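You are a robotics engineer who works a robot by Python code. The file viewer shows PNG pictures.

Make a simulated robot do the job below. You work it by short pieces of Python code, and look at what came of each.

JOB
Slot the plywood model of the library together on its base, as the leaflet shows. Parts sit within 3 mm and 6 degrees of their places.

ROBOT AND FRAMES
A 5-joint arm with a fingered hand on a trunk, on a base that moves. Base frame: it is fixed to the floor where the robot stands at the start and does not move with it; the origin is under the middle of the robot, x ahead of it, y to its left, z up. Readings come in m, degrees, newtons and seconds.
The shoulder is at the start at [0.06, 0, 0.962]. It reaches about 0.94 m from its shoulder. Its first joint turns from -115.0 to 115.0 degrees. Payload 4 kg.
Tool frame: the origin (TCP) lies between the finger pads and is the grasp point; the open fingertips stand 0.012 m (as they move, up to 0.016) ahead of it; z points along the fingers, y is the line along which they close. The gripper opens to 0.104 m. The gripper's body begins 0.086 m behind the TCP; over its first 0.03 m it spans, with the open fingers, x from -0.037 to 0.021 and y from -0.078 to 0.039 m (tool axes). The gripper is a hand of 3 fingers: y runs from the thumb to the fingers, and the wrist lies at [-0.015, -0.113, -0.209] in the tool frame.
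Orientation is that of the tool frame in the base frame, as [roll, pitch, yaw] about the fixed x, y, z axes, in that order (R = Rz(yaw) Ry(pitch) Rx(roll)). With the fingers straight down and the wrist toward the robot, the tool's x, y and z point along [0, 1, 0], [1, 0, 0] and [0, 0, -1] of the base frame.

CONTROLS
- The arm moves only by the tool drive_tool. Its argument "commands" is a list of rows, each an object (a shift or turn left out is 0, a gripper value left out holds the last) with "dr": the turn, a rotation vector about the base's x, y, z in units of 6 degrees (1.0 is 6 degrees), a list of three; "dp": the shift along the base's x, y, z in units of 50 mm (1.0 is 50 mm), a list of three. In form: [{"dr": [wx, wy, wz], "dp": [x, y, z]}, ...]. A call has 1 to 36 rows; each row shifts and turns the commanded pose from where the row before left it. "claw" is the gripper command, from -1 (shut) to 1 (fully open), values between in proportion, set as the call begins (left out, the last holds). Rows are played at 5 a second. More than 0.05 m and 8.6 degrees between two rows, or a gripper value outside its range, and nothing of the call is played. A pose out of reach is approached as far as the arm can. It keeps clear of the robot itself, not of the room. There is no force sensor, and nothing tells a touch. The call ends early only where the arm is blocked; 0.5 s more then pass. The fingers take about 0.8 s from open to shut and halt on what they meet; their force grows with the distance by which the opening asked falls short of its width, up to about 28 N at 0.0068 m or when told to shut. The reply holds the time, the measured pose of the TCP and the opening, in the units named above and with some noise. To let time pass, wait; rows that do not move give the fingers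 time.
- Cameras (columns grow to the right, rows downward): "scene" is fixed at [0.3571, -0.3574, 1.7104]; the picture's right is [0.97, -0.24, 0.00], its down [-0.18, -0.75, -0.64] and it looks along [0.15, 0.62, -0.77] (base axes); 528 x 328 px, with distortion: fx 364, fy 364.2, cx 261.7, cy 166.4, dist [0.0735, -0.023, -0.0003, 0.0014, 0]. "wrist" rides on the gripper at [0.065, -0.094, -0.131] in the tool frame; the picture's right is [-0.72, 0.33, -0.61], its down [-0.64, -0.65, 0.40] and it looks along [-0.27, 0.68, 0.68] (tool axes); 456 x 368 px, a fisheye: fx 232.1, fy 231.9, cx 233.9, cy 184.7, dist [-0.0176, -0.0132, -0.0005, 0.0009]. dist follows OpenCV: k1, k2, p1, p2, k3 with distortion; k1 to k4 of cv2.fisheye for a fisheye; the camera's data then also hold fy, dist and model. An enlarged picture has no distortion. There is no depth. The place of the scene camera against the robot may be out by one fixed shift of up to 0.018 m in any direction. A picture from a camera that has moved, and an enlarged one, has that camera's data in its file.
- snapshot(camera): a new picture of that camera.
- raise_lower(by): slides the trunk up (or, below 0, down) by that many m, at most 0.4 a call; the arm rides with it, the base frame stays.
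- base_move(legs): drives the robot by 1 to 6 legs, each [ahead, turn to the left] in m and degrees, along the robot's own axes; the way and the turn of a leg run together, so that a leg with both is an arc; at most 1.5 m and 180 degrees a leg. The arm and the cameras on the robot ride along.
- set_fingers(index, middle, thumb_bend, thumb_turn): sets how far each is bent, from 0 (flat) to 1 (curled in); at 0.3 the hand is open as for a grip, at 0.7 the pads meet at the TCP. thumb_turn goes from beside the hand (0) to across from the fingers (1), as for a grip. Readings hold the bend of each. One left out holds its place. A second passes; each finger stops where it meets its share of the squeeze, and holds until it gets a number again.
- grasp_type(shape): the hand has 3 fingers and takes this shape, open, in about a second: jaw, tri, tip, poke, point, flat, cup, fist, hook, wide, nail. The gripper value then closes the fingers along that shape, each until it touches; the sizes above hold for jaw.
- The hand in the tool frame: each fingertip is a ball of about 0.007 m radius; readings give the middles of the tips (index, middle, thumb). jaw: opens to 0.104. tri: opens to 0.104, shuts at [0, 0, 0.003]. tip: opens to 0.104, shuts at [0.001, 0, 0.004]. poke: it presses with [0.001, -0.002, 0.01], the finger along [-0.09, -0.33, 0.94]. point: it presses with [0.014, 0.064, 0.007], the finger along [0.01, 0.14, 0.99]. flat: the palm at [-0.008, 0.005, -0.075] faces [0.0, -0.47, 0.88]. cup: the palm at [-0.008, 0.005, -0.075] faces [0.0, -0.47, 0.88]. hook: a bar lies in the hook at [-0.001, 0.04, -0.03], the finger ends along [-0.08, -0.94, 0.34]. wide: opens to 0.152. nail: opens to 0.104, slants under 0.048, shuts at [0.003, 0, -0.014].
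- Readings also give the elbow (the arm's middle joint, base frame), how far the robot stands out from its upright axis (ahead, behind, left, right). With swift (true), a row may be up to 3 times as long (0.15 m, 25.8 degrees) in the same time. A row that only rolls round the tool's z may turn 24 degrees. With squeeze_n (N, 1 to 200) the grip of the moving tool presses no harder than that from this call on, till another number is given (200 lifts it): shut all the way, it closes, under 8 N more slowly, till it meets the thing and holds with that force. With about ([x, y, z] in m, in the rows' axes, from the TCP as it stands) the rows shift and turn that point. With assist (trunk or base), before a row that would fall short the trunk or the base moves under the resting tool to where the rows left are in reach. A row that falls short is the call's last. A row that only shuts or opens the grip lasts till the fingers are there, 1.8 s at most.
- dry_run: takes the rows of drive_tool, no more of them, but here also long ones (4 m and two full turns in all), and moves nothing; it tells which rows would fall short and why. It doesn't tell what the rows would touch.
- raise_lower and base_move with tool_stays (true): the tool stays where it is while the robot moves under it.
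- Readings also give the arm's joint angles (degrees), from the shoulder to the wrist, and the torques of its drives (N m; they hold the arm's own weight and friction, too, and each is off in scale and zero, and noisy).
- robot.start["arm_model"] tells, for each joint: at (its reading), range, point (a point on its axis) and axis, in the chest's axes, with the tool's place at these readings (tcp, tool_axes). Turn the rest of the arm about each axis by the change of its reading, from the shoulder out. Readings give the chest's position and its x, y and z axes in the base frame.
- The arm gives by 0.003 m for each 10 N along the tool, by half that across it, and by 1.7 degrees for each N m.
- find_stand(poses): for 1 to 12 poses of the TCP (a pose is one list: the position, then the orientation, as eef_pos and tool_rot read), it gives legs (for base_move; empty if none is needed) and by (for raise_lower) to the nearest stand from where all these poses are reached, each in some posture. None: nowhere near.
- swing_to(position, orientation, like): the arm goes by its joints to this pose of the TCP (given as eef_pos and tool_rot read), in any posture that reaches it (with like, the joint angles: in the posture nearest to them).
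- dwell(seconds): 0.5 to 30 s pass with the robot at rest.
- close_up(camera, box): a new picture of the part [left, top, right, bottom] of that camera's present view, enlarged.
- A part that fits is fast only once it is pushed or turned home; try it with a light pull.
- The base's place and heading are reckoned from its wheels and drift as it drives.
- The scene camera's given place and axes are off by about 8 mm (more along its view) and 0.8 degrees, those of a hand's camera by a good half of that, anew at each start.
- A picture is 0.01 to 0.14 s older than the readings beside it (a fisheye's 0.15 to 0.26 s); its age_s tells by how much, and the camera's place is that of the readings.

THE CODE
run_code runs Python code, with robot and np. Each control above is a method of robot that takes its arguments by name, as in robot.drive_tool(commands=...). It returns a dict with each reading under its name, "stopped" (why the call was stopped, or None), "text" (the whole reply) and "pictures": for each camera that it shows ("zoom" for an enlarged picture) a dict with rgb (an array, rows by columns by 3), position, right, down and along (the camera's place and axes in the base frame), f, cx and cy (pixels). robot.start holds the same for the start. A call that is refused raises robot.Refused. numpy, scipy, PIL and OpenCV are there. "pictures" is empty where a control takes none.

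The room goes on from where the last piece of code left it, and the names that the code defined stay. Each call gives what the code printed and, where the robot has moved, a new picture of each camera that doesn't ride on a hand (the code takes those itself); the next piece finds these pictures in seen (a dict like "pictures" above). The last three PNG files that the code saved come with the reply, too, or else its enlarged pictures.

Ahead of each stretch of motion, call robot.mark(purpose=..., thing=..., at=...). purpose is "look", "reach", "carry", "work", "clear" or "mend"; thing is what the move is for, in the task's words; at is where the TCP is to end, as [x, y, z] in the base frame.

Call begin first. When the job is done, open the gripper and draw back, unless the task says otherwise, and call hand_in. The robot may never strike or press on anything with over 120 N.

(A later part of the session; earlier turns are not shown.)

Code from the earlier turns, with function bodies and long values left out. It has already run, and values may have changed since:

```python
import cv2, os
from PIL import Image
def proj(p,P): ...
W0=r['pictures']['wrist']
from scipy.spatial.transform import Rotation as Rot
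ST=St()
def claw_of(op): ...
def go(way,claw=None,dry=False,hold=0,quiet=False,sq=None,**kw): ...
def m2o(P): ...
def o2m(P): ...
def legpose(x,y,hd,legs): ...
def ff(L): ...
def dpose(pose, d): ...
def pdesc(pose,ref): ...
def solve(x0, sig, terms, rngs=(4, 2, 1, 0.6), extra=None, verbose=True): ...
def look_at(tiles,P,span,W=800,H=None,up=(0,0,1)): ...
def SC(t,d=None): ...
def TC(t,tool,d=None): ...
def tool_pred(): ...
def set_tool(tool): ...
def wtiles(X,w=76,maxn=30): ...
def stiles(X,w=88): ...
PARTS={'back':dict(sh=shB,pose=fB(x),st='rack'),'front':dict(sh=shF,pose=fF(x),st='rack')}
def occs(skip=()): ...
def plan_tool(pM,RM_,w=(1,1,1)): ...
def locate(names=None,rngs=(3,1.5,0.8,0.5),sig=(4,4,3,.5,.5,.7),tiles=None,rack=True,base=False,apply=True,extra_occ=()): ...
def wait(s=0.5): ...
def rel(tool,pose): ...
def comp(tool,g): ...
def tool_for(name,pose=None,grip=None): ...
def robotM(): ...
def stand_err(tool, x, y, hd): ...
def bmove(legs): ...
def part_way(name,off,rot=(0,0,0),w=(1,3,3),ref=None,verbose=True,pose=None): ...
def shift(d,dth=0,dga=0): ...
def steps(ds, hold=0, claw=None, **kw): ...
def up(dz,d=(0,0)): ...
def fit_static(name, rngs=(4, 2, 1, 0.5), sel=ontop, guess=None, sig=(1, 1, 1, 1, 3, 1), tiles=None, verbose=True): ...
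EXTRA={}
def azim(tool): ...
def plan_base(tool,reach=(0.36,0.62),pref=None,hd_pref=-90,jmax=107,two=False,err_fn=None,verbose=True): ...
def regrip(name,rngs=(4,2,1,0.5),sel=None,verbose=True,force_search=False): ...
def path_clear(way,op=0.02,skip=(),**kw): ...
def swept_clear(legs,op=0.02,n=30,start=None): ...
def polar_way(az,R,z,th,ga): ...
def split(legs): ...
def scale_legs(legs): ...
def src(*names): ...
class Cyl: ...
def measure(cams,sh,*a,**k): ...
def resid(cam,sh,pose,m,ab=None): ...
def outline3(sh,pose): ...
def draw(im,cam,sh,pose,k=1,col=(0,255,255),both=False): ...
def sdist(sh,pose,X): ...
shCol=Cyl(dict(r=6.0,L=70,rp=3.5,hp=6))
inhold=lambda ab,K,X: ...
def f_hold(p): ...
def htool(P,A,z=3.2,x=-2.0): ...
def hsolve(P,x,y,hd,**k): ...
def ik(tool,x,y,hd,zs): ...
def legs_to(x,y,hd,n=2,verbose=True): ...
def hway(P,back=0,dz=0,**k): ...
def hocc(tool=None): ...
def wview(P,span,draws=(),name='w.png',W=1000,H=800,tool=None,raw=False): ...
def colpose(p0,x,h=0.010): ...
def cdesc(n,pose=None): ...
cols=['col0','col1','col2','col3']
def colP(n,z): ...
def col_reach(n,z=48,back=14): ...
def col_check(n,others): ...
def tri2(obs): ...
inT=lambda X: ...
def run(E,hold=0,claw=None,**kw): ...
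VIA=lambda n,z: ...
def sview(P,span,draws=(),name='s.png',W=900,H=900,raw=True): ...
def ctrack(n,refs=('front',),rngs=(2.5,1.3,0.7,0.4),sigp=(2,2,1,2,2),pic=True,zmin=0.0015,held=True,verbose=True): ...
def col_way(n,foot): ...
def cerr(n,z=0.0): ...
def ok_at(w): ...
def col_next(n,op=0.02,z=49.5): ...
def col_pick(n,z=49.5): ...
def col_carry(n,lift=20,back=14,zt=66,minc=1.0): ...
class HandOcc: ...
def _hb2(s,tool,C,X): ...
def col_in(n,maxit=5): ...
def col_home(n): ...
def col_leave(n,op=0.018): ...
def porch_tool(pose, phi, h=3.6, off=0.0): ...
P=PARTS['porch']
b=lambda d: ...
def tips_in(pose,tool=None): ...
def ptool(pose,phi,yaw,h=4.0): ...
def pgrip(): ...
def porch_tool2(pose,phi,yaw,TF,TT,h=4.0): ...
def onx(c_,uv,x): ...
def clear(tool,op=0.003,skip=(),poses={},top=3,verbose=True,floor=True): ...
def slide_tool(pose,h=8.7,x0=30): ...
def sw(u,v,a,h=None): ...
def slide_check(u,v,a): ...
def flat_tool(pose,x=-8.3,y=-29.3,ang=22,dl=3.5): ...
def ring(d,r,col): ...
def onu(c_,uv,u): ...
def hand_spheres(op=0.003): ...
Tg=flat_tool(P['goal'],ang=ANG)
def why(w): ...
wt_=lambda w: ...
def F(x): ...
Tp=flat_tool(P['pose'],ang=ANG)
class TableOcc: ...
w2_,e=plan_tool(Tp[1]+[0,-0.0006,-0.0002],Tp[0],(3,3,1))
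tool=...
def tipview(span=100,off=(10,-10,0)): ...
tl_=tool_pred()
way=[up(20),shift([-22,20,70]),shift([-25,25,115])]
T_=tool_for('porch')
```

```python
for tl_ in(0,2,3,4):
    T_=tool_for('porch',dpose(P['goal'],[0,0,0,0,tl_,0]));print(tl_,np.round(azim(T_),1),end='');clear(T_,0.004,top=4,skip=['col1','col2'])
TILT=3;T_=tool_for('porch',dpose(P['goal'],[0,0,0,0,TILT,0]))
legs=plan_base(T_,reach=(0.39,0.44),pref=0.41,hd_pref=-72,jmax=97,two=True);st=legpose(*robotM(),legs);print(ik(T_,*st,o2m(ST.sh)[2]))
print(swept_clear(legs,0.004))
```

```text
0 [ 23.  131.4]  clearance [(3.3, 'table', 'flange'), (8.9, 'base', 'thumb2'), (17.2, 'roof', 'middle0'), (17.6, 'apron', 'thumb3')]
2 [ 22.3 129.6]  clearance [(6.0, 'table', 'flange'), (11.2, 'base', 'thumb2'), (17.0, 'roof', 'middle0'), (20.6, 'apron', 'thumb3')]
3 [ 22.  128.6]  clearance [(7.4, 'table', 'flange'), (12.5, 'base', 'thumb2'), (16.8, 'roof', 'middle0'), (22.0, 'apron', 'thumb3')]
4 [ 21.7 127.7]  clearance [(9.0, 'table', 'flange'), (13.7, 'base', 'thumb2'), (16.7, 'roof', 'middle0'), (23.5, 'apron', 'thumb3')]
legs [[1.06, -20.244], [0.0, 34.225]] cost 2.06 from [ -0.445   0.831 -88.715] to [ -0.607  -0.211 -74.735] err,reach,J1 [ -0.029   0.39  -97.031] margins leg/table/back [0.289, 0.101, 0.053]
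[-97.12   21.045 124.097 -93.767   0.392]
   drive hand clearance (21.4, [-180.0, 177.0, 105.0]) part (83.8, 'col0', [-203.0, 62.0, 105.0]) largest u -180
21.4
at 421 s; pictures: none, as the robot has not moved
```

```python
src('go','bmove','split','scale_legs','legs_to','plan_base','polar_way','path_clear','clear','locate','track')
print(legs)
print(robotM())
```

```text
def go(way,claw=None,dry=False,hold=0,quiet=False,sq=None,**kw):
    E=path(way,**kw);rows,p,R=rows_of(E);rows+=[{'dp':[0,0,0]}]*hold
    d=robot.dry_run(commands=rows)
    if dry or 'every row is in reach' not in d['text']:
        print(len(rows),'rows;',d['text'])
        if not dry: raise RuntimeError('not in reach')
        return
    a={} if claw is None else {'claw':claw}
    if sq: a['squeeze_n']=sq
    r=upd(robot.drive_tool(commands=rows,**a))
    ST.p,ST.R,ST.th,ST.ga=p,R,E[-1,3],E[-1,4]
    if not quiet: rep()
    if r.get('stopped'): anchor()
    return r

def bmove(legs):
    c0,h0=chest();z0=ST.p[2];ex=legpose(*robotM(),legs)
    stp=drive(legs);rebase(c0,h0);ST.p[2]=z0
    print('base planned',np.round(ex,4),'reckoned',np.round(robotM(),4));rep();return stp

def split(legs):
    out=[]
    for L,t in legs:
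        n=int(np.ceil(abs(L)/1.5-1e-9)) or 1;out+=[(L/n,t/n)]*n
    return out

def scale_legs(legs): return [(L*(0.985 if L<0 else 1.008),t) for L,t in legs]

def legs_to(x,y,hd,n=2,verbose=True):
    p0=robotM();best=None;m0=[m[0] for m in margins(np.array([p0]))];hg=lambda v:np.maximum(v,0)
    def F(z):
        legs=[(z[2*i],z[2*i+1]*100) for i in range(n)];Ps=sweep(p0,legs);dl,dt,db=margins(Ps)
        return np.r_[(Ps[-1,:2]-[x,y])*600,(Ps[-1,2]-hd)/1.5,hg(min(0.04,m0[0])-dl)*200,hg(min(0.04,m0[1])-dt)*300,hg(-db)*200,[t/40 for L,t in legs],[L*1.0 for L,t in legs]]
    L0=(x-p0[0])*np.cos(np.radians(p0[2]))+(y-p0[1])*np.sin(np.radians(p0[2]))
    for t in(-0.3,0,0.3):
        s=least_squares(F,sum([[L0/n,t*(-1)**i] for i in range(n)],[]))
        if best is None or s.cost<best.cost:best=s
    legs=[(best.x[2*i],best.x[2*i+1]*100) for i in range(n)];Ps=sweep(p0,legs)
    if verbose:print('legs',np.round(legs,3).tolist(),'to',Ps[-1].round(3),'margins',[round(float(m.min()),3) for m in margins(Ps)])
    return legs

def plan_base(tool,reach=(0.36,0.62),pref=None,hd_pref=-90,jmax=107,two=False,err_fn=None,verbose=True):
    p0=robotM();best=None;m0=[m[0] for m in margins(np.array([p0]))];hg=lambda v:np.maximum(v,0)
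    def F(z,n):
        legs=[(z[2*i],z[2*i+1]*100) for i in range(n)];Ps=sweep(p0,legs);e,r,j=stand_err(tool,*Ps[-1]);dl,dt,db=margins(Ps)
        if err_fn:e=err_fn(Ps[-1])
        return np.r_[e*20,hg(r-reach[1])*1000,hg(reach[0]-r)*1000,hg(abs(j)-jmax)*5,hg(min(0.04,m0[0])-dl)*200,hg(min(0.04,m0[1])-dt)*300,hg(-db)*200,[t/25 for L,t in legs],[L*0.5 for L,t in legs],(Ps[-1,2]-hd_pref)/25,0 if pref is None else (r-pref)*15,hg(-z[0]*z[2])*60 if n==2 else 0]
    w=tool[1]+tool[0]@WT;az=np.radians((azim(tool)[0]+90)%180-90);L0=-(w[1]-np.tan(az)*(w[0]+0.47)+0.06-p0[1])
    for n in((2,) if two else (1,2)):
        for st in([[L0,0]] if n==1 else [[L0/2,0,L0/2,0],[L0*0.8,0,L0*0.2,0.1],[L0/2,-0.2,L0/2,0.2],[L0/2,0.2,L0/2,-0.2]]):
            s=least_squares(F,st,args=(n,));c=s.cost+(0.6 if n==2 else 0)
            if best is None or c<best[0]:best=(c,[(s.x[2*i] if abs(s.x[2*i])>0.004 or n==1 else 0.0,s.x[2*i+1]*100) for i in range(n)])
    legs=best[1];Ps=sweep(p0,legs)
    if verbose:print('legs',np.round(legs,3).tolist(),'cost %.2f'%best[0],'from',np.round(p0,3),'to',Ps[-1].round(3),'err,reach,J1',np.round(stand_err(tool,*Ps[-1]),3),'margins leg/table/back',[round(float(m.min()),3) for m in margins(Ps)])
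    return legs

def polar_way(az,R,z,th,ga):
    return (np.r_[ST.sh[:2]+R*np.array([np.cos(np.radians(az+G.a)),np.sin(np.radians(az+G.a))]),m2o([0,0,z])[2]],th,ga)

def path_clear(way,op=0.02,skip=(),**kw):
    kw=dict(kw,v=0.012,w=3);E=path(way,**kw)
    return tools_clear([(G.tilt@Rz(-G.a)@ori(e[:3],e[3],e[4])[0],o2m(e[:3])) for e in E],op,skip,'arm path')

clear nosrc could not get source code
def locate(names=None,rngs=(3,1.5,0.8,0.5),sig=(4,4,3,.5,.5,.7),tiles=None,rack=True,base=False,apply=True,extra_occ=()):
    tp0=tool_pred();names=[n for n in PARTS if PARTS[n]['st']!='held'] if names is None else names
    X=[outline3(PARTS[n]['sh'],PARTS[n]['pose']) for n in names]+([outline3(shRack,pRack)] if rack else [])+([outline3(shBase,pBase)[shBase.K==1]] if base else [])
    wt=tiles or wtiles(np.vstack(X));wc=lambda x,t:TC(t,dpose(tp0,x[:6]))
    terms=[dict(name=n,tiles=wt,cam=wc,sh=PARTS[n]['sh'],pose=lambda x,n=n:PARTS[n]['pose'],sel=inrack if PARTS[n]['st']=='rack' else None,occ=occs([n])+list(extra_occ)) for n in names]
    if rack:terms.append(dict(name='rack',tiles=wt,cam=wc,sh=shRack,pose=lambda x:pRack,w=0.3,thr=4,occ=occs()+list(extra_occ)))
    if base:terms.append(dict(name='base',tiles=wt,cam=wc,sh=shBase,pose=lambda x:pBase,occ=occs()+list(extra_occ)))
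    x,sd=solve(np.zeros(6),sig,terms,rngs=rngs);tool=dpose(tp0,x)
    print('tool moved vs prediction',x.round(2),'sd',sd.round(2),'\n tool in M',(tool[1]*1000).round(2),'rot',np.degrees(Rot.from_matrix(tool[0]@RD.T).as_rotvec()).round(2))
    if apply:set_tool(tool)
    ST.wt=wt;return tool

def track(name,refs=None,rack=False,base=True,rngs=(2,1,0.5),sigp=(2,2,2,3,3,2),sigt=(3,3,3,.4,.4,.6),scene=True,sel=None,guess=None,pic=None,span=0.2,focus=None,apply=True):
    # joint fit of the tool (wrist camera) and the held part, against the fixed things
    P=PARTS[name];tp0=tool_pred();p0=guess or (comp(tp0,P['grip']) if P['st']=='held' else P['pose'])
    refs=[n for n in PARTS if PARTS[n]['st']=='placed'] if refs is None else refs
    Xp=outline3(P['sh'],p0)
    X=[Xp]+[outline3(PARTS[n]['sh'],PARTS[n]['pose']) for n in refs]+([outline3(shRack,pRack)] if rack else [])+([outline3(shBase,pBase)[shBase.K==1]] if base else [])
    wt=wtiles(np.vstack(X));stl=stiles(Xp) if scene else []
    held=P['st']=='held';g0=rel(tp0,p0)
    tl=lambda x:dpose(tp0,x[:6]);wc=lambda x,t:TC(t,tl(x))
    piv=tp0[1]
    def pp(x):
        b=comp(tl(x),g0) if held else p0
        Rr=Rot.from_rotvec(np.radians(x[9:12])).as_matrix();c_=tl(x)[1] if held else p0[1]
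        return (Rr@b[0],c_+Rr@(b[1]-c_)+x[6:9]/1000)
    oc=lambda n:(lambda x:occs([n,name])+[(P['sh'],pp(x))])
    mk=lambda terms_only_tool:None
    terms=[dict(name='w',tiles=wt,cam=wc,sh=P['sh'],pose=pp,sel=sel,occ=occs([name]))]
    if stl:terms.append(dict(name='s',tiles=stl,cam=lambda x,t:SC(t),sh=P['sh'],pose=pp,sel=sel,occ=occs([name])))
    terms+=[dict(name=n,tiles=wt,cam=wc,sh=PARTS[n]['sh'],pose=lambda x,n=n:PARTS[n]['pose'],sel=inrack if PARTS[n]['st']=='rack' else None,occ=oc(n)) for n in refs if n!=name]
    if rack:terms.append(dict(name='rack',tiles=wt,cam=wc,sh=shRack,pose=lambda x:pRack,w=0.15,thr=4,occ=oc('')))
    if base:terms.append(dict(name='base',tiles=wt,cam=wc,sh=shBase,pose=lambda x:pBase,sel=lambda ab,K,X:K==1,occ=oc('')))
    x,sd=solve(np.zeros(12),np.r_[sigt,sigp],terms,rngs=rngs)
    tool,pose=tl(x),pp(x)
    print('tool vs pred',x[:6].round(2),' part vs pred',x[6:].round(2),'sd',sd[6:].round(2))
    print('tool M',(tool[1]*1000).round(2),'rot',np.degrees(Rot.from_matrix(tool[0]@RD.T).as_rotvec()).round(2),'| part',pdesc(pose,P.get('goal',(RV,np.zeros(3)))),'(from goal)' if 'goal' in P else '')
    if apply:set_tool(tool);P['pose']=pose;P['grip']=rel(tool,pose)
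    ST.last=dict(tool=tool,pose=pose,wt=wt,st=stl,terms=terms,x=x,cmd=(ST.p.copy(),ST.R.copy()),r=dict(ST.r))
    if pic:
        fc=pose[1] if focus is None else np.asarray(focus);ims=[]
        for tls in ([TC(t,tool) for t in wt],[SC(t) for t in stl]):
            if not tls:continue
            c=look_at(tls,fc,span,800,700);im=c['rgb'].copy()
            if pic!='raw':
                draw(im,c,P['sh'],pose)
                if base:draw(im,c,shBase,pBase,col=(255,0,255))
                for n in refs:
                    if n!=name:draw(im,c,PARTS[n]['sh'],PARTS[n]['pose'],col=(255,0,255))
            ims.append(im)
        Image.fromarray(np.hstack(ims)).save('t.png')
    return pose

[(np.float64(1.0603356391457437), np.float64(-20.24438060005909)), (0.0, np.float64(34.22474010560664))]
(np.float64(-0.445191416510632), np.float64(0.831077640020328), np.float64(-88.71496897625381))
at 421 s; pictures: none, as the robot has not moved
```

```python
import inspect
swept_clear(legs,0.004)
robot.mark(purpose='carry',thing='porch plate',at=list(map(float,m2o(tool_for('porch')[1]*1000))))
stp=bmove(split(scale_legs(legs)));print(stp)
print(robotM(),tool_pred()[1]*1000,azim(tool_pred()))
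```

```text
drive hand clearance (21.4, [-180.0, 177.0, 105.0]) part (83.8, 'col0', [-203.0, 62.0, 105.0]) largest u -180
base planned [ -0.6085  -0.2196 -74.7346] reckoned [ -0.6055  -0.2173 -74.941 ]
t 429.0 p [ 0.3601 -0.3332  0.978 ] dp(mm) [ 3.65  0.47 -3.26] dR [0.02 0.31 0.16] open 0.0022 J [-23.5, 20.3, 117.6, -88.6, -0.1] tq [-0.1, -16.01, -7.05, -0.78, -0.09] chest [-0.1053, 0.1561, 0.7849]
None
(np.float64(-0.6055293216225885), np.float64(-0.21725368937143893), np.float64(-74.94100609295893)) [-194.9679 -750.6639  104.8538] (np.float64(-51.733542458855936), np.float64(130.5384900014172))
at 429 s; pictures: scene
```

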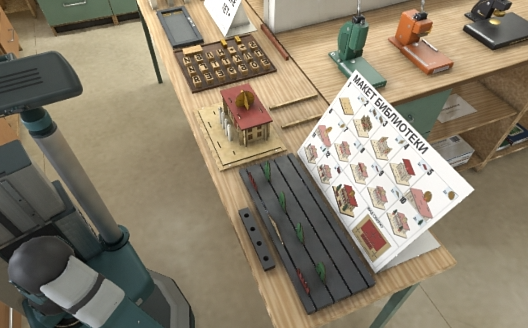

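```python
robot.mark(purpose='carry',thing='porch plate',at=list(map(float,m2o(tool_for('porch')[1]))))
TILT=3
T_=tool_for('porch',dpose(P['goal'],[0,0,0,0,TILT,0]))
print('T_',T_[1]*1000,azim(T_),stand_err(T_,*robotM()))
wP,e=plan_tool(T_[1],T_[0]);print(wP,e)
shM=o2m(ST.sh);print('shoulder',shM)
def pol(p):
    d=np.asarray(p)[:2]-shM[:2];return np.degrees(np.arctan2(d[1],d[0])),np.hypot(*d)
print(pol(tool_pred()[1]),pol(T_[1]))
print(clear(T_,0.004,top=5))
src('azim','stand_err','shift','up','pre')
```

```text
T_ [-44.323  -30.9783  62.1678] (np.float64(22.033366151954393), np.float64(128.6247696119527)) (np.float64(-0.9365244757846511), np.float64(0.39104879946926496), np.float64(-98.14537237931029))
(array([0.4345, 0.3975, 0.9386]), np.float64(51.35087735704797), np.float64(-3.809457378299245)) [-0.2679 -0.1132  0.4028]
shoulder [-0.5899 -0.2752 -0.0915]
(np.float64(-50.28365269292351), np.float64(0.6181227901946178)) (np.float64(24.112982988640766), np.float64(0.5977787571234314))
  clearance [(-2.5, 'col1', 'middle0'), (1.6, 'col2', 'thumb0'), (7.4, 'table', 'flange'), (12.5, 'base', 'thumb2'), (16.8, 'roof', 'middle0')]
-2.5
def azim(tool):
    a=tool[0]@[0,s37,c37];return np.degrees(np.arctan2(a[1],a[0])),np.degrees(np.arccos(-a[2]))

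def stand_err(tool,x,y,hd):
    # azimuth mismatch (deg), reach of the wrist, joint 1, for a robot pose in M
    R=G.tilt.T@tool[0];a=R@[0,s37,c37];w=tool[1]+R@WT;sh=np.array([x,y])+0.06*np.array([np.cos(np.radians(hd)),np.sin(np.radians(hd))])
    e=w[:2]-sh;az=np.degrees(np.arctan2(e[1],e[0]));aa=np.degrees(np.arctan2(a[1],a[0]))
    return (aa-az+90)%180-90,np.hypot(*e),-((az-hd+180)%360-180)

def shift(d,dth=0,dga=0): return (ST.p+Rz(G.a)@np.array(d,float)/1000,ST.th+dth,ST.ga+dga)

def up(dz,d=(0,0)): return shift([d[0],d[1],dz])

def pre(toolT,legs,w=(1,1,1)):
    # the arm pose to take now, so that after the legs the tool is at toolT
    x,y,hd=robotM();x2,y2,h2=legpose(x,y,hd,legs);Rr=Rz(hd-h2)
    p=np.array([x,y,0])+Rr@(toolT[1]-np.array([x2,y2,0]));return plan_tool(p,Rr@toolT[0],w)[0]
at 429 s; pictures: none, as the robot has not moved
```

```python
aT_=np.array([np.cos(np.radians(24)),np.sin(np.radians(24)),0])
wH=part_way('porch',[-30*aT_[0],-30*aT_[1],38],rot=(0,TILT,0))
print(wH,pol(o2m(wH[0])))
w1=polar_way(-15,0.56,0.108,50.5,-1.5)
way=[w1,wH]
path_clear(way,0.004,polar=True,blend=0.05)
go(way,dry=True,polar=True,blend=0.05)
```

```text
plan: off [np.float64(-27.406363729278027), np.float64(-12.202099292274006), 38] orientation left over [-0.65 -0.03  0.11] th,ga 51.57 -4.22
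(array([0.4085, 0.3826, 0.9769]), np.float64(51.57332260666748), np.float64(-4.219703972068299)) (np.float64(24.112821947942486), np.float64(0.567818740814231))
   arm path hand clearance (8.5, [-60.0, -487.0, 107.0]) part (12.4, 'front', [-42.0, -136.0, 102.0]) largest u -28
21 rows; every row is in reach
fingertips at the last pose, as now bent (base frame): [[0.411, 0.391, 0.983], [0.42, 0.376, 0.983], [0.414, 0.385, 0.966]]
at 429 s; pictures: scene
```

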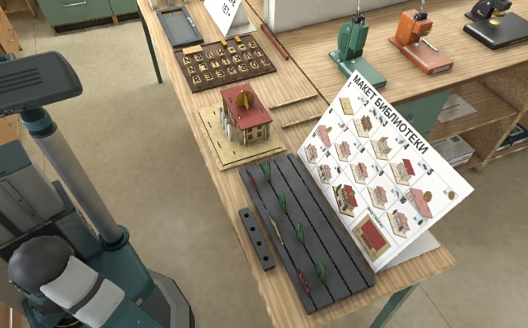

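```python
wH=part_way('porch',[-45*aT_[0],-45*aT_[1],42],rot=(0,TILT,0))
for way in ([polar_way(-25,0.545,0.128,50.5,-1.5),polar_way(3,0.525,0.12,51,-3),wH],[polar_way(-15,0.53,0.128,50.5,-1.5),wH]):
    path_clear(way,0.004,polar=True,blend=0.05)
    go(way,dry=True,polar=True,blend=0.05)
```

```text
plan: off [np.float64(-41.10954559391704), np.float64(-18.30314893841101), 42] orientation left over [-0.61 -0.03  0.1 ] th,ga 51.56 -4.18
   arm path hand clearance (36.1, [-72.0, -417.0, 125.0]) part (28.0, 'roof', [-66.0, -157.0, 113.0]) largest u -62
20 rows; every row is in reach
fingertips at the last pose, as now bent (base frame): [[0.398, 0.383, 0.987], [0.406, 0.369, 0.987], [0.401, 0.378, 0.97]]
   arm path hand clearance (30.3, [-96.0, -545.0, 119.0]) part (24.4, 'roof', [-60.0, -144.0, 111.0]) largest u -51
20 rows; every row is in reach
fingertips at the last pose, as now bent (base frame): [[0.398, 0.384, 0.987], [0.406, 0.369, 0.987], [0.401, 0.379, 0.97]]
at 429 s; pictures: scene
```

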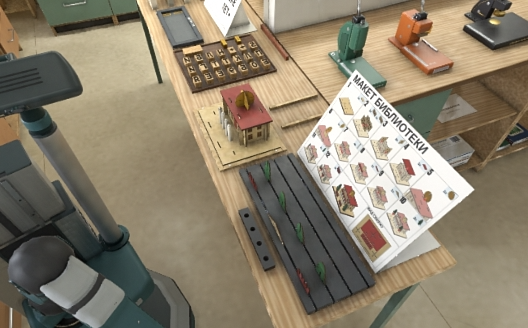

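```python
way=[polar_way(-25,0.545,0.128,50.5,-1.5),polar_way(3,0.525,0.12,51,-3),wH]
go(way,polar=True,blend=0.05)
wait()
print(tool_pred()[1]*1000)
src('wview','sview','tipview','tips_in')
w=robot.snapshot(camera='wrist')['pictures']['wrist'];Image.fromarray(w['rgb']).resize((912,736)).save('w.png')
```

```text
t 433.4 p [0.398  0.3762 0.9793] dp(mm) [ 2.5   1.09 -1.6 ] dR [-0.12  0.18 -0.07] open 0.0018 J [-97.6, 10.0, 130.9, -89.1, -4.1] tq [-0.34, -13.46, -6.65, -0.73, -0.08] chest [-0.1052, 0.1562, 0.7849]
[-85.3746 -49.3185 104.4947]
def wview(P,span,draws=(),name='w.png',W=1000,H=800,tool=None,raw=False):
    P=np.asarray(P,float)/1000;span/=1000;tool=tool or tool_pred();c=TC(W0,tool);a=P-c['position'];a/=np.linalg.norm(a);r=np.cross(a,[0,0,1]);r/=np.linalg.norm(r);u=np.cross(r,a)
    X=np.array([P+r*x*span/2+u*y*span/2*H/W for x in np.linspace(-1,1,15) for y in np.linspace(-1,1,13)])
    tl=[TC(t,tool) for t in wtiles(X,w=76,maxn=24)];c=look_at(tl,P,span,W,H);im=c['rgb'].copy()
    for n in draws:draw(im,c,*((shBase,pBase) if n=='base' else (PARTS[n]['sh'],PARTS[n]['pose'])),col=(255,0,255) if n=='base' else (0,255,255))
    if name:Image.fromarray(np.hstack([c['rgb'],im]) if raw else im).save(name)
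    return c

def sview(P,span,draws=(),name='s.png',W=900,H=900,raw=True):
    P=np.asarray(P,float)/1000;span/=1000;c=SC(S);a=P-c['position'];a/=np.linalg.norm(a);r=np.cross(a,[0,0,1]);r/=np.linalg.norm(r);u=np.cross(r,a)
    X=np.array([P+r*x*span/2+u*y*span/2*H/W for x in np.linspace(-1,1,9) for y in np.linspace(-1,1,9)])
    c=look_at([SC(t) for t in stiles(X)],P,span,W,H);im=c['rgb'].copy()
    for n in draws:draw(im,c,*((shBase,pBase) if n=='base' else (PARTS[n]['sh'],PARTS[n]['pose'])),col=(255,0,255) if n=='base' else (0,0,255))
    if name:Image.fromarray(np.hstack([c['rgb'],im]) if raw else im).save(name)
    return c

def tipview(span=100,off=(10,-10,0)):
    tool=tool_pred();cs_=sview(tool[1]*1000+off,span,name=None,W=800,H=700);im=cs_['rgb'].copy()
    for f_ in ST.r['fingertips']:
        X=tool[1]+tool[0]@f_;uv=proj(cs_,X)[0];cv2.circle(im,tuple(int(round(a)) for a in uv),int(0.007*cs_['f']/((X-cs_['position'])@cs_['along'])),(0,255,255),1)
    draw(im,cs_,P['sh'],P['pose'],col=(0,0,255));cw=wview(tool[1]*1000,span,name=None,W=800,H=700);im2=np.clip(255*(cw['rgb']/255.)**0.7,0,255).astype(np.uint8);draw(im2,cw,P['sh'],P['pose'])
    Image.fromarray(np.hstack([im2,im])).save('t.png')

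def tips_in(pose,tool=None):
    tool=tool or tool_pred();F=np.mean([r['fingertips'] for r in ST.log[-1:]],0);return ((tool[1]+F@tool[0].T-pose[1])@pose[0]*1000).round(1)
at 434 s; pictures: scene, w.png
```

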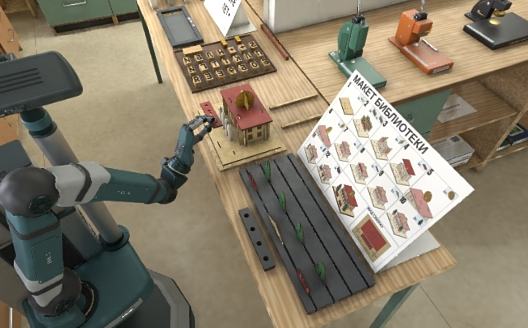

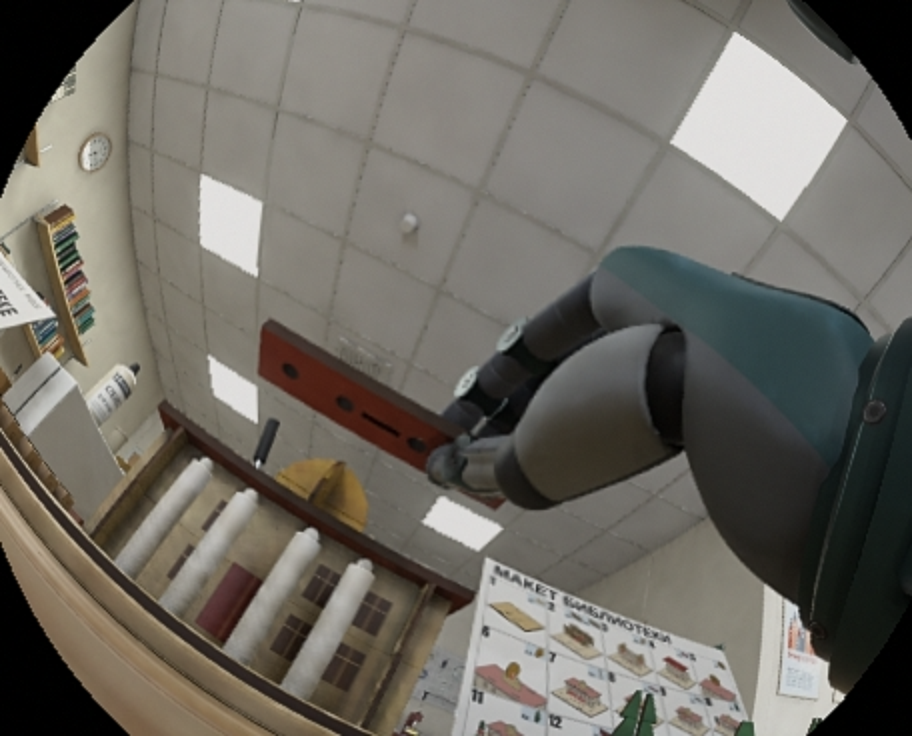

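```python
P['pose']=comp(tool_pred(),P['grip'])
print(list(PARTS.keys()));print(EXTRA)
c=wview((-35,0,65),230,draws=['porch','roof','front','domeA','domeB'] if 'domeA' in PARTS else ['porch','roof','front'],name='w.png',W=1100,H=800,raw=False)
c=sview((-50,-10,80),200,draws=['porch','roof'],name='s.png',W=700,H=700)
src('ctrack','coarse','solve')
```

```text
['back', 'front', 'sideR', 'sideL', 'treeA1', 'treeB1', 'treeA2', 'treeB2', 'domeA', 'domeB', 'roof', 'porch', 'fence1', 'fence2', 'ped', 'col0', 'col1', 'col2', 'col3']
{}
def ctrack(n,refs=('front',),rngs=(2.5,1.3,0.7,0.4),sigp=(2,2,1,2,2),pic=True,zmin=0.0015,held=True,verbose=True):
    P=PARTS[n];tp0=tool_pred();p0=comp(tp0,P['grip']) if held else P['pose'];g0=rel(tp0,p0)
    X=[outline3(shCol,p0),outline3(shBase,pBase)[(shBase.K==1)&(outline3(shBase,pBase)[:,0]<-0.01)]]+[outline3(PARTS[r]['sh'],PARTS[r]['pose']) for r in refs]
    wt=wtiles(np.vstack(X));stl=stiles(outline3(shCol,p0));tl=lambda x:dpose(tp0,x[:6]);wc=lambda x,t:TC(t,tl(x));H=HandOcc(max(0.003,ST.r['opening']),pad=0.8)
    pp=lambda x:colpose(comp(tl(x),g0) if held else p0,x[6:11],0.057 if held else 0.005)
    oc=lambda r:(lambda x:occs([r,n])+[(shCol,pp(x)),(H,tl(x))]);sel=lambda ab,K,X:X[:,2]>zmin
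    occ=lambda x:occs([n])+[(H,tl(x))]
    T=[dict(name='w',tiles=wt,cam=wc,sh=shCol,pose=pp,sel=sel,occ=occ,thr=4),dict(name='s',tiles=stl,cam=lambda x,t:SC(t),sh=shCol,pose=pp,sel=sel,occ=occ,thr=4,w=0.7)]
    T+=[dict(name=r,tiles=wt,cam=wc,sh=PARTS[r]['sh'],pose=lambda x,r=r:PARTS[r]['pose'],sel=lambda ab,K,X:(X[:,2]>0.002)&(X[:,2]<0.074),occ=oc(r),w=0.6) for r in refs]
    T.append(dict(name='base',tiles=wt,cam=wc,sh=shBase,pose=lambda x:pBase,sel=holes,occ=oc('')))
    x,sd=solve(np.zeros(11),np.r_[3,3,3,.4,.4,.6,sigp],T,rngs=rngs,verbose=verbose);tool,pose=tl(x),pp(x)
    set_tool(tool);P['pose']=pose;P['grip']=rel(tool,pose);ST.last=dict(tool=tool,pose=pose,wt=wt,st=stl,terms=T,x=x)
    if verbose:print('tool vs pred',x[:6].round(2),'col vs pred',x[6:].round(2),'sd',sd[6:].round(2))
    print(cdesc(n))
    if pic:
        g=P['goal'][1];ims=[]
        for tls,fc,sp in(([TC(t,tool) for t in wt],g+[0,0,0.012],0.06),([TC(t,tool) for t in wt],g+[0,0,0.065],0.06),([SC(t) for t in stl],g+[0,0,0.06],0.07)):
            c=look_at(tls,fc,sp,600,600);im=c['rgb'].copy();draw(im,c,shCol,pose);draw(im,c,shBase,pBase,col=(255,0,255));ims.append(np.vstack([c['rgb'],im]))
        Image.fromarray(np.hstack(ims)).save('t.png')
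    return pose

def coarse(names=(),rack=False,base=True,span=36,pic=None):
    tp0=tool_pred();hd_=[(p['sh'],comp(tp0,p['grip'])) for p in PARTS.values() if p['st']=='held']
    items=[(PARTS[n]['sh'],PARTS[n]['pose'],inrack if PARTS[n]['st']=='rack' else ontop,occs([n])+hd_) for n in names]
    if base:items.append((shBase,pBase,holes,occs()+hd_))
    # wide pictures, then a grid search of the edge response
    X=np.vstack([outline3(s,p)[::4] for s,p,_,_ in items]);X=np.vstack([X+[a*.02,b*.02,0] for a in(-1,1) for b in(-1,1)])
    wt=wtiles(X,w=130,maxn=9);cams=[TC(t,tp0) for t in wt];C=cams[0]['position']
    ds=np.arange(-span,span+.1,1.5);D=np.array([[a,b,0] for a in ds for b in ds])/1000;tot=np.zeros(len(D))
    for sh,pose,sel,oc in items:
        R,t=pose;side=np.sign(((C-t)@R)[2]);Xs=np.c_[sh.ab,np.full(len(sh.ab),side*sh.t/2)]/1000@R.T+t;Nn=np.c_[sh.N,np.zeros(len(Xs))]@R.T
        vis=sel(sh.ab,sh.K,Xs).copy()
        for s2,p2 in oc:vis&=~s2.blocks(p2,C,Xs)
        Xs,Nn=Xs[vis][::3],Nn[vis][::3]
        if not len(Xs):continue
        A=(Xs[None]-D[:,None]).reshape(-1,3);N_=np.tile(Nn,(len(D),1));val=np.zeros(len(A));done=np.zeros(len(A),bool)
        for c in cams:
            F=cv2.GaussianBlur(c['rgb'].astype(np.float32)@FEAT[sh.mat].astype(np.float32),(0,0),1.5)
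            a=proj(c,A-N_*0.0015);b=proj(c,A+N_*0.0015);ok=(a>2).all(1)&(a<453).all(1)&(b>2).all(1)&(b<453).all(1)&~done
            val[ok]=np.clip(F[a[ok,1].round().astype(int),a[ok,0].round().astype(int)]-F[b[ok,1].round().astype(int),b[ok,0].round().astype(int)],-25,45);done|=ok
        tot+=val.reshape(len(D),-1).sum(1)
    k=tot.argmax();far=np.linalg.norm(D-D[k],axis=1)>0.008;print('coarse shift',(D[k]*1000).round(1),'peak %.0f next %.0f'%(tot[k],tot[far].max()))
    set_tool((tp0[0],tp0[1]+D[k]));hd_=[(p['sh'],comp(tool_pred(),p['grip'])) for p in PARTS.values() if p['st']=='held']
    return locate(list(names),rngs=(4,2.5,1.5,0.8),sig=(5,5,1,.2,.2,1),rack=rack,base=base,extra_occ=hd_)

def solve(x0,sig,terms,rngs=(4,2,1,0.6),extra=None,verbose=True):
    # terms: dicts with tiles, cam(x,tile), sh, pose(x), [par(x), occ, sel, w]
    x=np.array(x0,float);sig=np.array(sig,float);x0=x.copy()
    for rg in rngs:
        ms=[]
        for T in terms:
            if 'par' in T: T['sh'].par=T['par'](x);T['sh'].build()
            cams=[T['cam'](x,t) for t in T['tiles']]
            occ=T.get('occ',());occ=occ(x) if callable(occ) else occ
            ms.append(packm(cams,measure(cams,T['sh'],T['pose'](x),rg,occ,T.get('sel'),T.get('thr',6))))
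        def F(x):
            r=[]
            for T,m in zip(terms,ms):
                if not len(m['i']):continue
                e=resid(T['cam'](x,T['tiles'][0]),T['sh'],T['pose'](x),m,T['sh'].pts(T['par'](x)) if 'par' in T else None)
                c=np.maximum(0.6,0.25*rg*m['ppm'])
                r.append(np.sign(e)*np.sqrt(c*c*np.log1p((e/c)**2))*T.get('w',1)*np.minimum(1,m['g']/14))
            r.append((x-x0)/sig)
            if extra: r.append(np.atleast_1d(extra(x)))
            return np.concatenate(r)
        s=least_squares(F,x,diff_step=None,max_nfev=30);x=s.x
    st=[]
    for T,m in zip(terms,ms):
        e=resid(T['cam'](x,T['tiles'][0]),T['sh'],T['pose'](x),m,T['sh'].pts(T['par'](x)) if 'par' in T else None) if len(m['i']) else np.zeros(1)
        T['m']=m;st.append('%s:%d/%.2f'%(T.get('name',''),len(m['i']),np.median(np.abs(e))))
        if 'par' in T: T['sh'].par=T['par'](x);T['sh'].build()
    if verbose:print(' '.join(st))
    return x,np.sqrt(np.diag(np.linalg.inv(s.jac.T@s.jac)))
at 434 s; pictures: w.png, s.png
```

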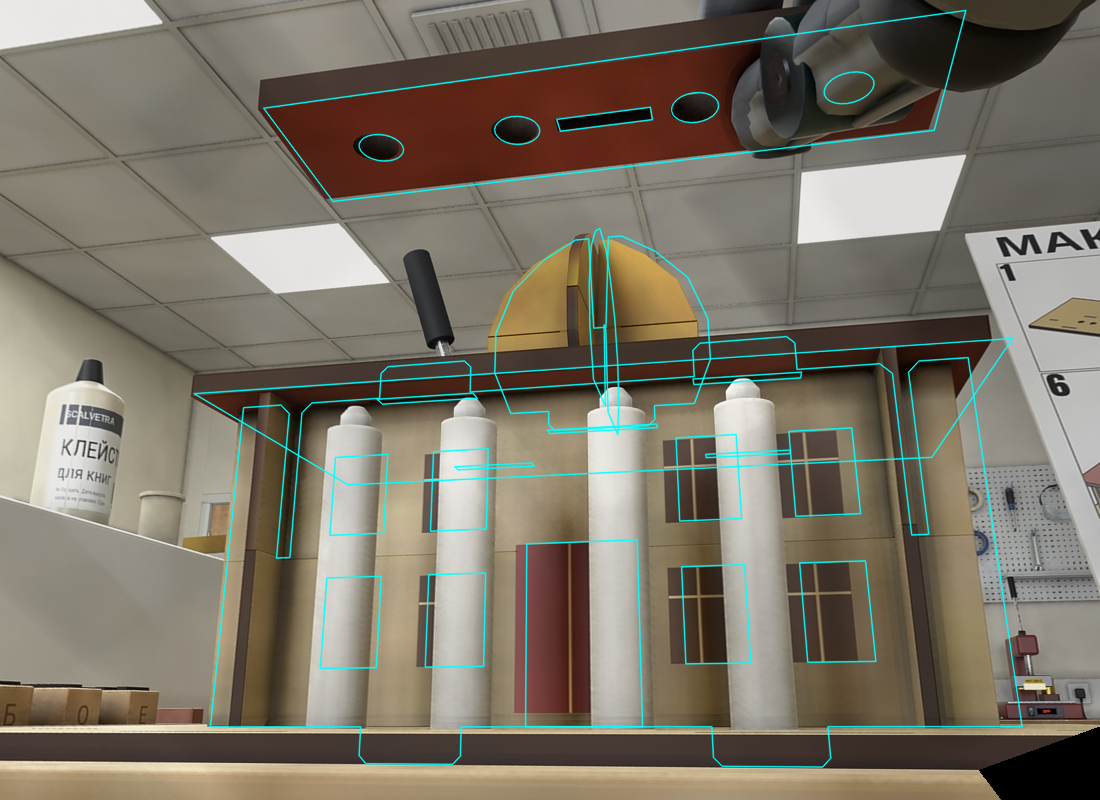

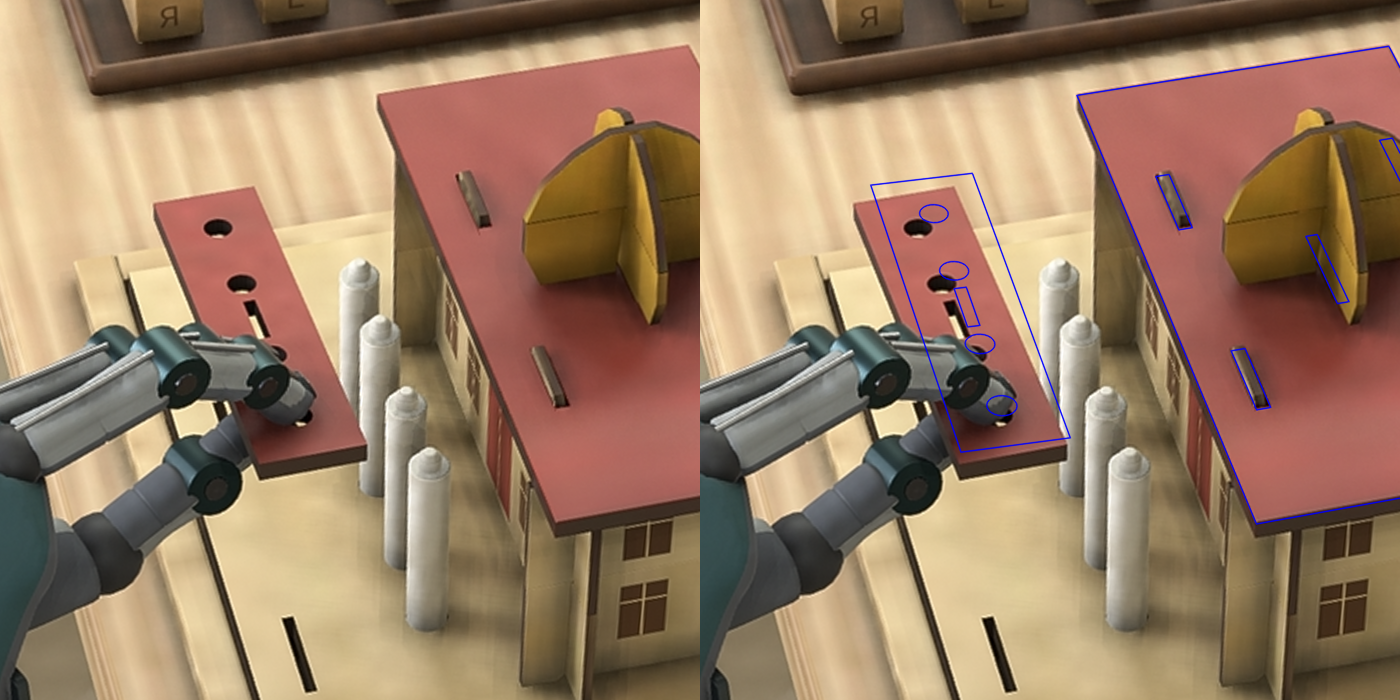

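```python
def ptrack(rngs=(2.5,1.3,0.7,0.4),sigt=(4,4,3,.5,.5,.8),sigp=(1.5,1.5,1.5,2,2,2),sigc=1.0,pic=True,held=True,fresh=True):
    P=PARTS['porch'];tp0=tool_pred();p0=comp(tp0,P['grip']) if held else P['pose'];g0=rel(tp0,p0);refs=['front','roof']
    X=[outline3(P['sh'],p0)]+[outline3(shCol,PARTS[c]['pose']) for c in cols]+[outline3(PARTS[r]['sh'],PARTS[r]['pose']) for r in refs]
    X=np.vstack(X);X=X[(X[:,0]<0.01)&(X[:,2]>0)]
    if fresh:ST.wt=wtiles(X,w=90,maxn=20);ST.stl=stiles(np.vstack([outline3(P['sh'],p0)]+[outline3(shCol,PARTS[c]['pose']) for c in cols]))
    wt,stl=ST.wt,ST.stl;tl=lambda x:dpose(tp0,x[:6]);wc=lambda x,t:TC(t,tl(x));H=HandOcc(max(0.003,ST.r['opening']),pad=1.0)
    def pp(x):
        b=comp(tl(x),g0) if held else p0;Rr=Rot.from_rotvec(np.radians(x[9:12])).as_matrix();c_=tl(x)[1] if held else p0[1]
        return (Rr@b[0],c_+Rr@(b[1]-c_)+x[6:9]/1000)
    cp=lambda x,i:colpose(PARTS[cols[i]]['goal'],[0,0,0,x[12+2*i],x[13+2*i]],0.004)
    def oc(n):
        return lambda x:occs([n,'porch']+cols)+[(shCol,cp(x,i)) for i in range(4) if cols[i]!=n]+([(P['sh'],pp(x))] if n!='porch' else [])+[(H,tl(x))]
    T=[dict(name='w',tiles=wt,cam=wc,sh=P['sh'],pose=pp,occ=oc('porch'),thr=4),dict(name='s',tiles=stl,cam=lambda x,t:SC(t),sh=P['sh'],pose=pp,occ=oc('porch'),thr=4)]
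    T+=[dict(name='front',tiles=wt,cam=wc,sh=PARTS['front']['sh'],pose=lambda x:PARTS['front']['pose'],sel=lambda ab,K,X:(X[:,2]>0.004)&(X[:,2]<0.072),occ=oc('front'),w=0.6)]
    T+=[dict(name='roof',tiles=wt,cam=wc,sh=PARTS['roof']['sh'],pose=lambda x:PARTS['roof']['pose'],sel=lambda ab,K,X:(K==0)&(X[:,0]<0.0),occ=oc('roof'),w=0.6,thr=4)]
    for i,c in enumerate(cols):
        sel=lambda ab,K,X:X[:,2]>0.006
        T+=[dict(name=c+'w',tiles=wt,cam=wc,sh=shCol,pose=lambda x,i=i:cp(x,i),sel=sel,occ=oc(c),thr=4,w=0.7),dict(name=c+'s',tiles=stl,cam=lambda x,t:SC(t),sh=shCol,pose=lambda x,i=i:cp(x,i),sel=sel,occ=oc(c),thr=4,w=0.5)]
    x,sd=solve(np.zeros(20),np.r_[sigt,sigp,[sigc]*8],T,rngs=rngs);tool,pose=tl(x),pp(x)
    set_tool(tool);P['pose']=pose;P['grip']=rel(tool,pose)
    for i,c in enumerate(cols):PARTS[c]['pose']=cp(x,i)
    ST.last=dict(tool=tool,pose=pose,wt=wt,st=stl,terms=T,x=x)
    print('tool vs pred',x[:6].round(2),'part vs pred',x[6:12].round(2),'sd',sd[:12].round(2))
    print('tool',(tool[1]*1000).round(2),'porch from goal',pdesc(pose,P['goal']))
    for c in cols:
        tip=PARTS[c]['pose'][1]+PARTS[c]['pose'][0][:,1]*0.075;v=round(PARTS[c]['goal'][1][1]*1000);hole=pose[1]+pose[0]@[0,v/1000,-0.003]
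        print(c,'tip',(tip*1000).round(2),'hole-tip',((hole-tip)*1000).round(2))
    if pic:
        ims=[]
        for tls,fc,sp in(([TC(t,tool) for t in wt],pose[1]*0.5+np.array([-0.035,0,0.06])*0.5,0.15),([SC(t) for t in stl],pose[1]*0.5+np.array([-0.035,0,0.06])*0.5,0.13)):
            c=look_at(tls,fc,sp,900,700);im=c['rgb'].copy();draw(im,c,P['sh'],pose)
            for n in cols+['roof']:draw(im,c,PARTS[n]['sh'],PARTS[n]['pose'],col=(255,0,255))
            ims.append(np.vstack([c['rgb'],im]))
        Image.fromarray(np.hstack(ims)).save('t.png')
    return pose
t0_=tool_pred();set_tool((t0_[0],t0_[1]+np.array([-0.003,-0.003,-0.001])))
_=ptrack(rngs=(5,3.5,2.5,1.3,0.7,0.4),sigt=(6,6,3,.5,.5,1.5),sigc=0.3)
```

```text
w:303/0.10 s:343/0.14 front:124/1.10 roof:60/0.36 col0w:37/0.20 col0s:38/0.28 col1w:72/0.40 col1s:62/0.11 col2w:41/0.34 col2s:56/0.12 col3w:36/0.17 col3s:43/0.16
tool vs pred [-0.33 -0.52 -0.26  0.43 -0.07  0.04] part vs pred [ 1.01 -0.11  0.27 -1.22 -1.99  2.29] sd [0.18 0.12 0.2  0.07 0.14 0.07 0.19 0.05 0.14 0.07 0.08 0.08]
tool [-88.71 -52.84 103.24] porch from goal [-44.76 -21.56  40.89  -1.47   0.91   2.39]
col0 tip [-34.63  41.49  66.2 ] hole-tip [-46.94 -21.18  34.83]
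col1 tip [-35.   -42.57  66.2 ] hole-tip [-43.05 -21.02  36.95]
col2 tip [-35.05 -16.38  66.2 ] hole-tip [-44.09 -21.24  36.3 ]
col3 tip [-34.72  15.39  66.2 ] hole-tip [-45.76 -21.05  35.49]
at 434 s; pictures: t.png
```

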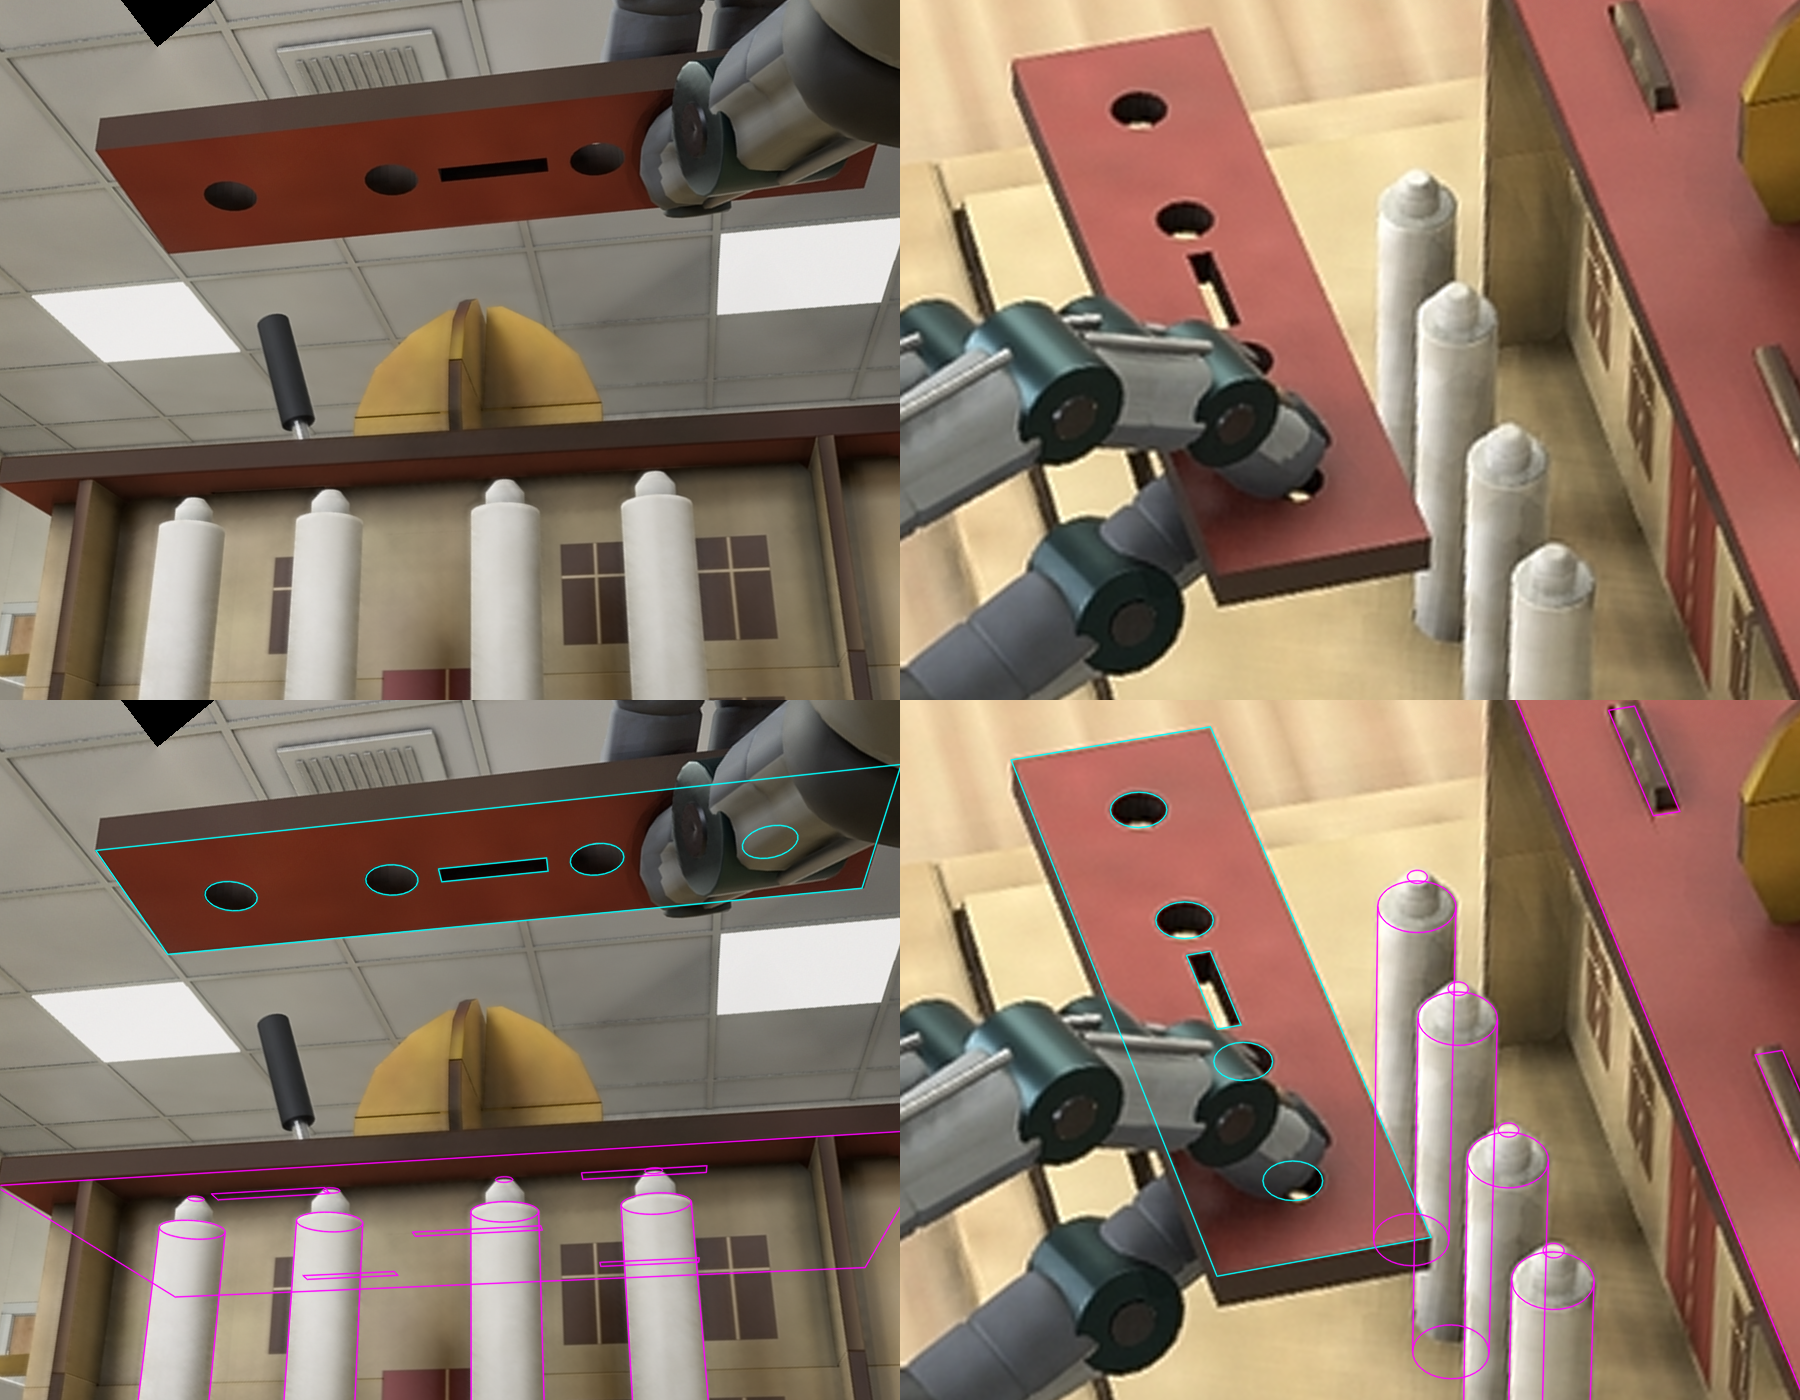

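```python
_=ptrack(rngs=(1.3,0.7,0.4),sigt=(2,2,2,.5,.5,.8),sigc=0.5,pic=False,fresh=False)
print(tips_in(P['pose']))
TILT=1.5
T_=tool_for('porch',dpose(P['goal'],[0,0,0,0,TILT,0]))
print('T_',T_[1]*1000,azim(T_),stand_err(T_,*robotM()),robotM())
print(clear(T_,0.004,top=5))
print(shCol.par)
legs=plan_base(T_,reach=(0.36,0.5),hd_pref=-75,jmax=99)
```

```text
w:303/0.10 s:343/0.14 front:142/0.80 roof:52/0.60 col0w:37/0.15 col0s:38/0.24 col1w:72/0.43 col1s:63/0.12 col2w:41/0.22 col2s:56/0.10 col3w:37/0.17 col3s:43/0.16
tool vs pred [-0.09 -0.17  0.09  0.06  0.05 -0.02] part vs pred [ 0.06  0.    0.05 -0.04  0.01  0.04] sd [0.18 0.12 0.21 0.06 0.14 0.07 0.19 0.05 0.14 0.06 0.08 0.08]
tool [-88.8  -53.01 103.33] porch from goal [-44.8  -21.73  41.04  -1.44   0.96   2.42]
col0 tip [-34.57  41.38  66.2 ] hole-tip [-47.06 -21.23  35.  ]
col1 tip [-35.05 -42.78  66.2 ] hole-tip [-43.02 -20.97  37.08]
col2 tip [-35.13 -16.57  66.2 ] hole-tip [-44.04 -21.21  36.44]
col3 tip [-34.72  15.24  66.2 ] hole-tip [-45.81 -21.07  35.65]
[[ -9.8 -23.7   6.3]
 [ -4.  -40.4   6.1]
 [ -7.2 -30.   -9.7]]
T_ [-45.3414 -30.8125  61.6201] (np.float64(18.61594012874904), np.float64(128.61519750055098)) (np.float64(-5.879768742057067), np.float64(0.3943993142499939), np.float64(-100.01918295670146)) (np.float64(-0.6087969607770115), np.float64(-0.22098986962178535), np.float64(-74.92579087889604))
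  clearance [(-3.1, 'col1', 'middle0'), (1.4, 'col2', 'thumb0'), (11.7, 'table', 'flange'), (12.6, 'base', 'thumb2'), (18.3, 'roof', 'middle0')]
-3.1
{'r': 5.93, 'L': 70, 'rp': 3.5, 'hp': 6}
legs [[-0.041, -0.037]] cost 0.00 from [ -0.609  -0.221 -74.926] to [ -0.619  -0.182 -74.963] err,reach,J1 [ -0.      0.389 -94.177] margins leg/table/back [0.287, 0.245, 0.041]
at 434 s; pictures: none, as the robot has not moved
```

```python
legs=[(-0.041,0.0)]
swept_clear(legs,0.004)
bmove(legs)
print(stand_err(T_,*robotM()))
w_=part_way('porch',[-6,0,17],rot=(0,TILT,0))
path_clear([w_],0.004)
go([w_],v=0.025)
wait()
_=ptrack(rngs=(3,2,1.3,0.7,0.4),sigt=(4,4,3,.5,.5,.8),sigp=(.7,.7,.7,1,1,1),sigc=0.3)
```

```text
drive hand clearance (47.0, [-89.0, -52.0, 103.0]) part (43.1, 'col1', [-89.0, -52.0, 103.0]) largest u -89
base planned [ -0.6195  -0.1814 -74.9258] reckoned [ -0.6212  -0.1799 -74.9311]
t 435.4 p [0.3826 0.4145 0.9788] dp(mm) [ 3.48 -0.27 -2.1 ] dR [-0.07  0.31 -0.07] open 0.0018 J [-97.6, 10.0, 131.0, -89.1, -4.1] tq [-0.09, -13.04, -6.83, -0.82, -0.08] chest [-0.1216, 0.1959, 0.7843]
(np.float64(0.3685054034470312), np.float64(0.3904783853891335), np.float64(-93.77626562646924))
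plan: off [-6, 0, 17] orientation left over [ 0.06  0.   -0.01] th,ga 51.51 -2.18
   arm path hand clearance (6.9, [-51.0, -31.0, 79.0]) part (7.5, 'roof', [-51.0, -31.0, 79.0]) largest u -51
t 436.6 p [0.4354 0.4003 0.9523] dp(mm) [ 4.85 -0.63 -3.86] dR [-0.06  0.42 -0.02] open 0.0018 J [-94.0, 18.6, 124.1, -90.9, -2.1] tq [0.54, -15.76, -6.49, -0.7, -0.06] chest [-0.1216, 0.1958, 0.7843]
w:291/0.09 s:343/0.11 front:178/0.92 roof:61/1.56 col0w:45/0.74 col0s:3/0.76 col1w:66/0.47 col1s:53/0.24 col2w:66/0.51 col2s:17/0.03 col3w:58/0.47 col3s:0/0.00
tool vs pred [ 2.14 -0.8  -0.55 -0.17 -0.16 -0.2 ] part vs pred [-0.43 -0.14 -0.31  0.01 -0.24 -0.06] sd [0.16 0.08 0.19 0.05 0.21 0.08 0.17 0.07 0.13 0.06 0.1  0.09]
tool [-49.21 -31.61  78.03] porch from goal [-4.17 -0.98 16.12 -0.09  1.1  -0.28]
col0 tip [-34.71  41.42  66.2 ] hole-tip [-4.32 -0.41 11.06]
col1 tip [-35.01 -42.67  66.2 ] hole-tip [-4.42 -0.31 11.2 ]
col2 tip [-35.1  -16.29  66.2 ] hole-tip [-4.21 -0.7  11.15]
col3 tip [-34.9   15.42  66.2 ] hole-tip [-4.25 -0.41 11.1 ]
at 437 s; pictures: scene, t.png
```

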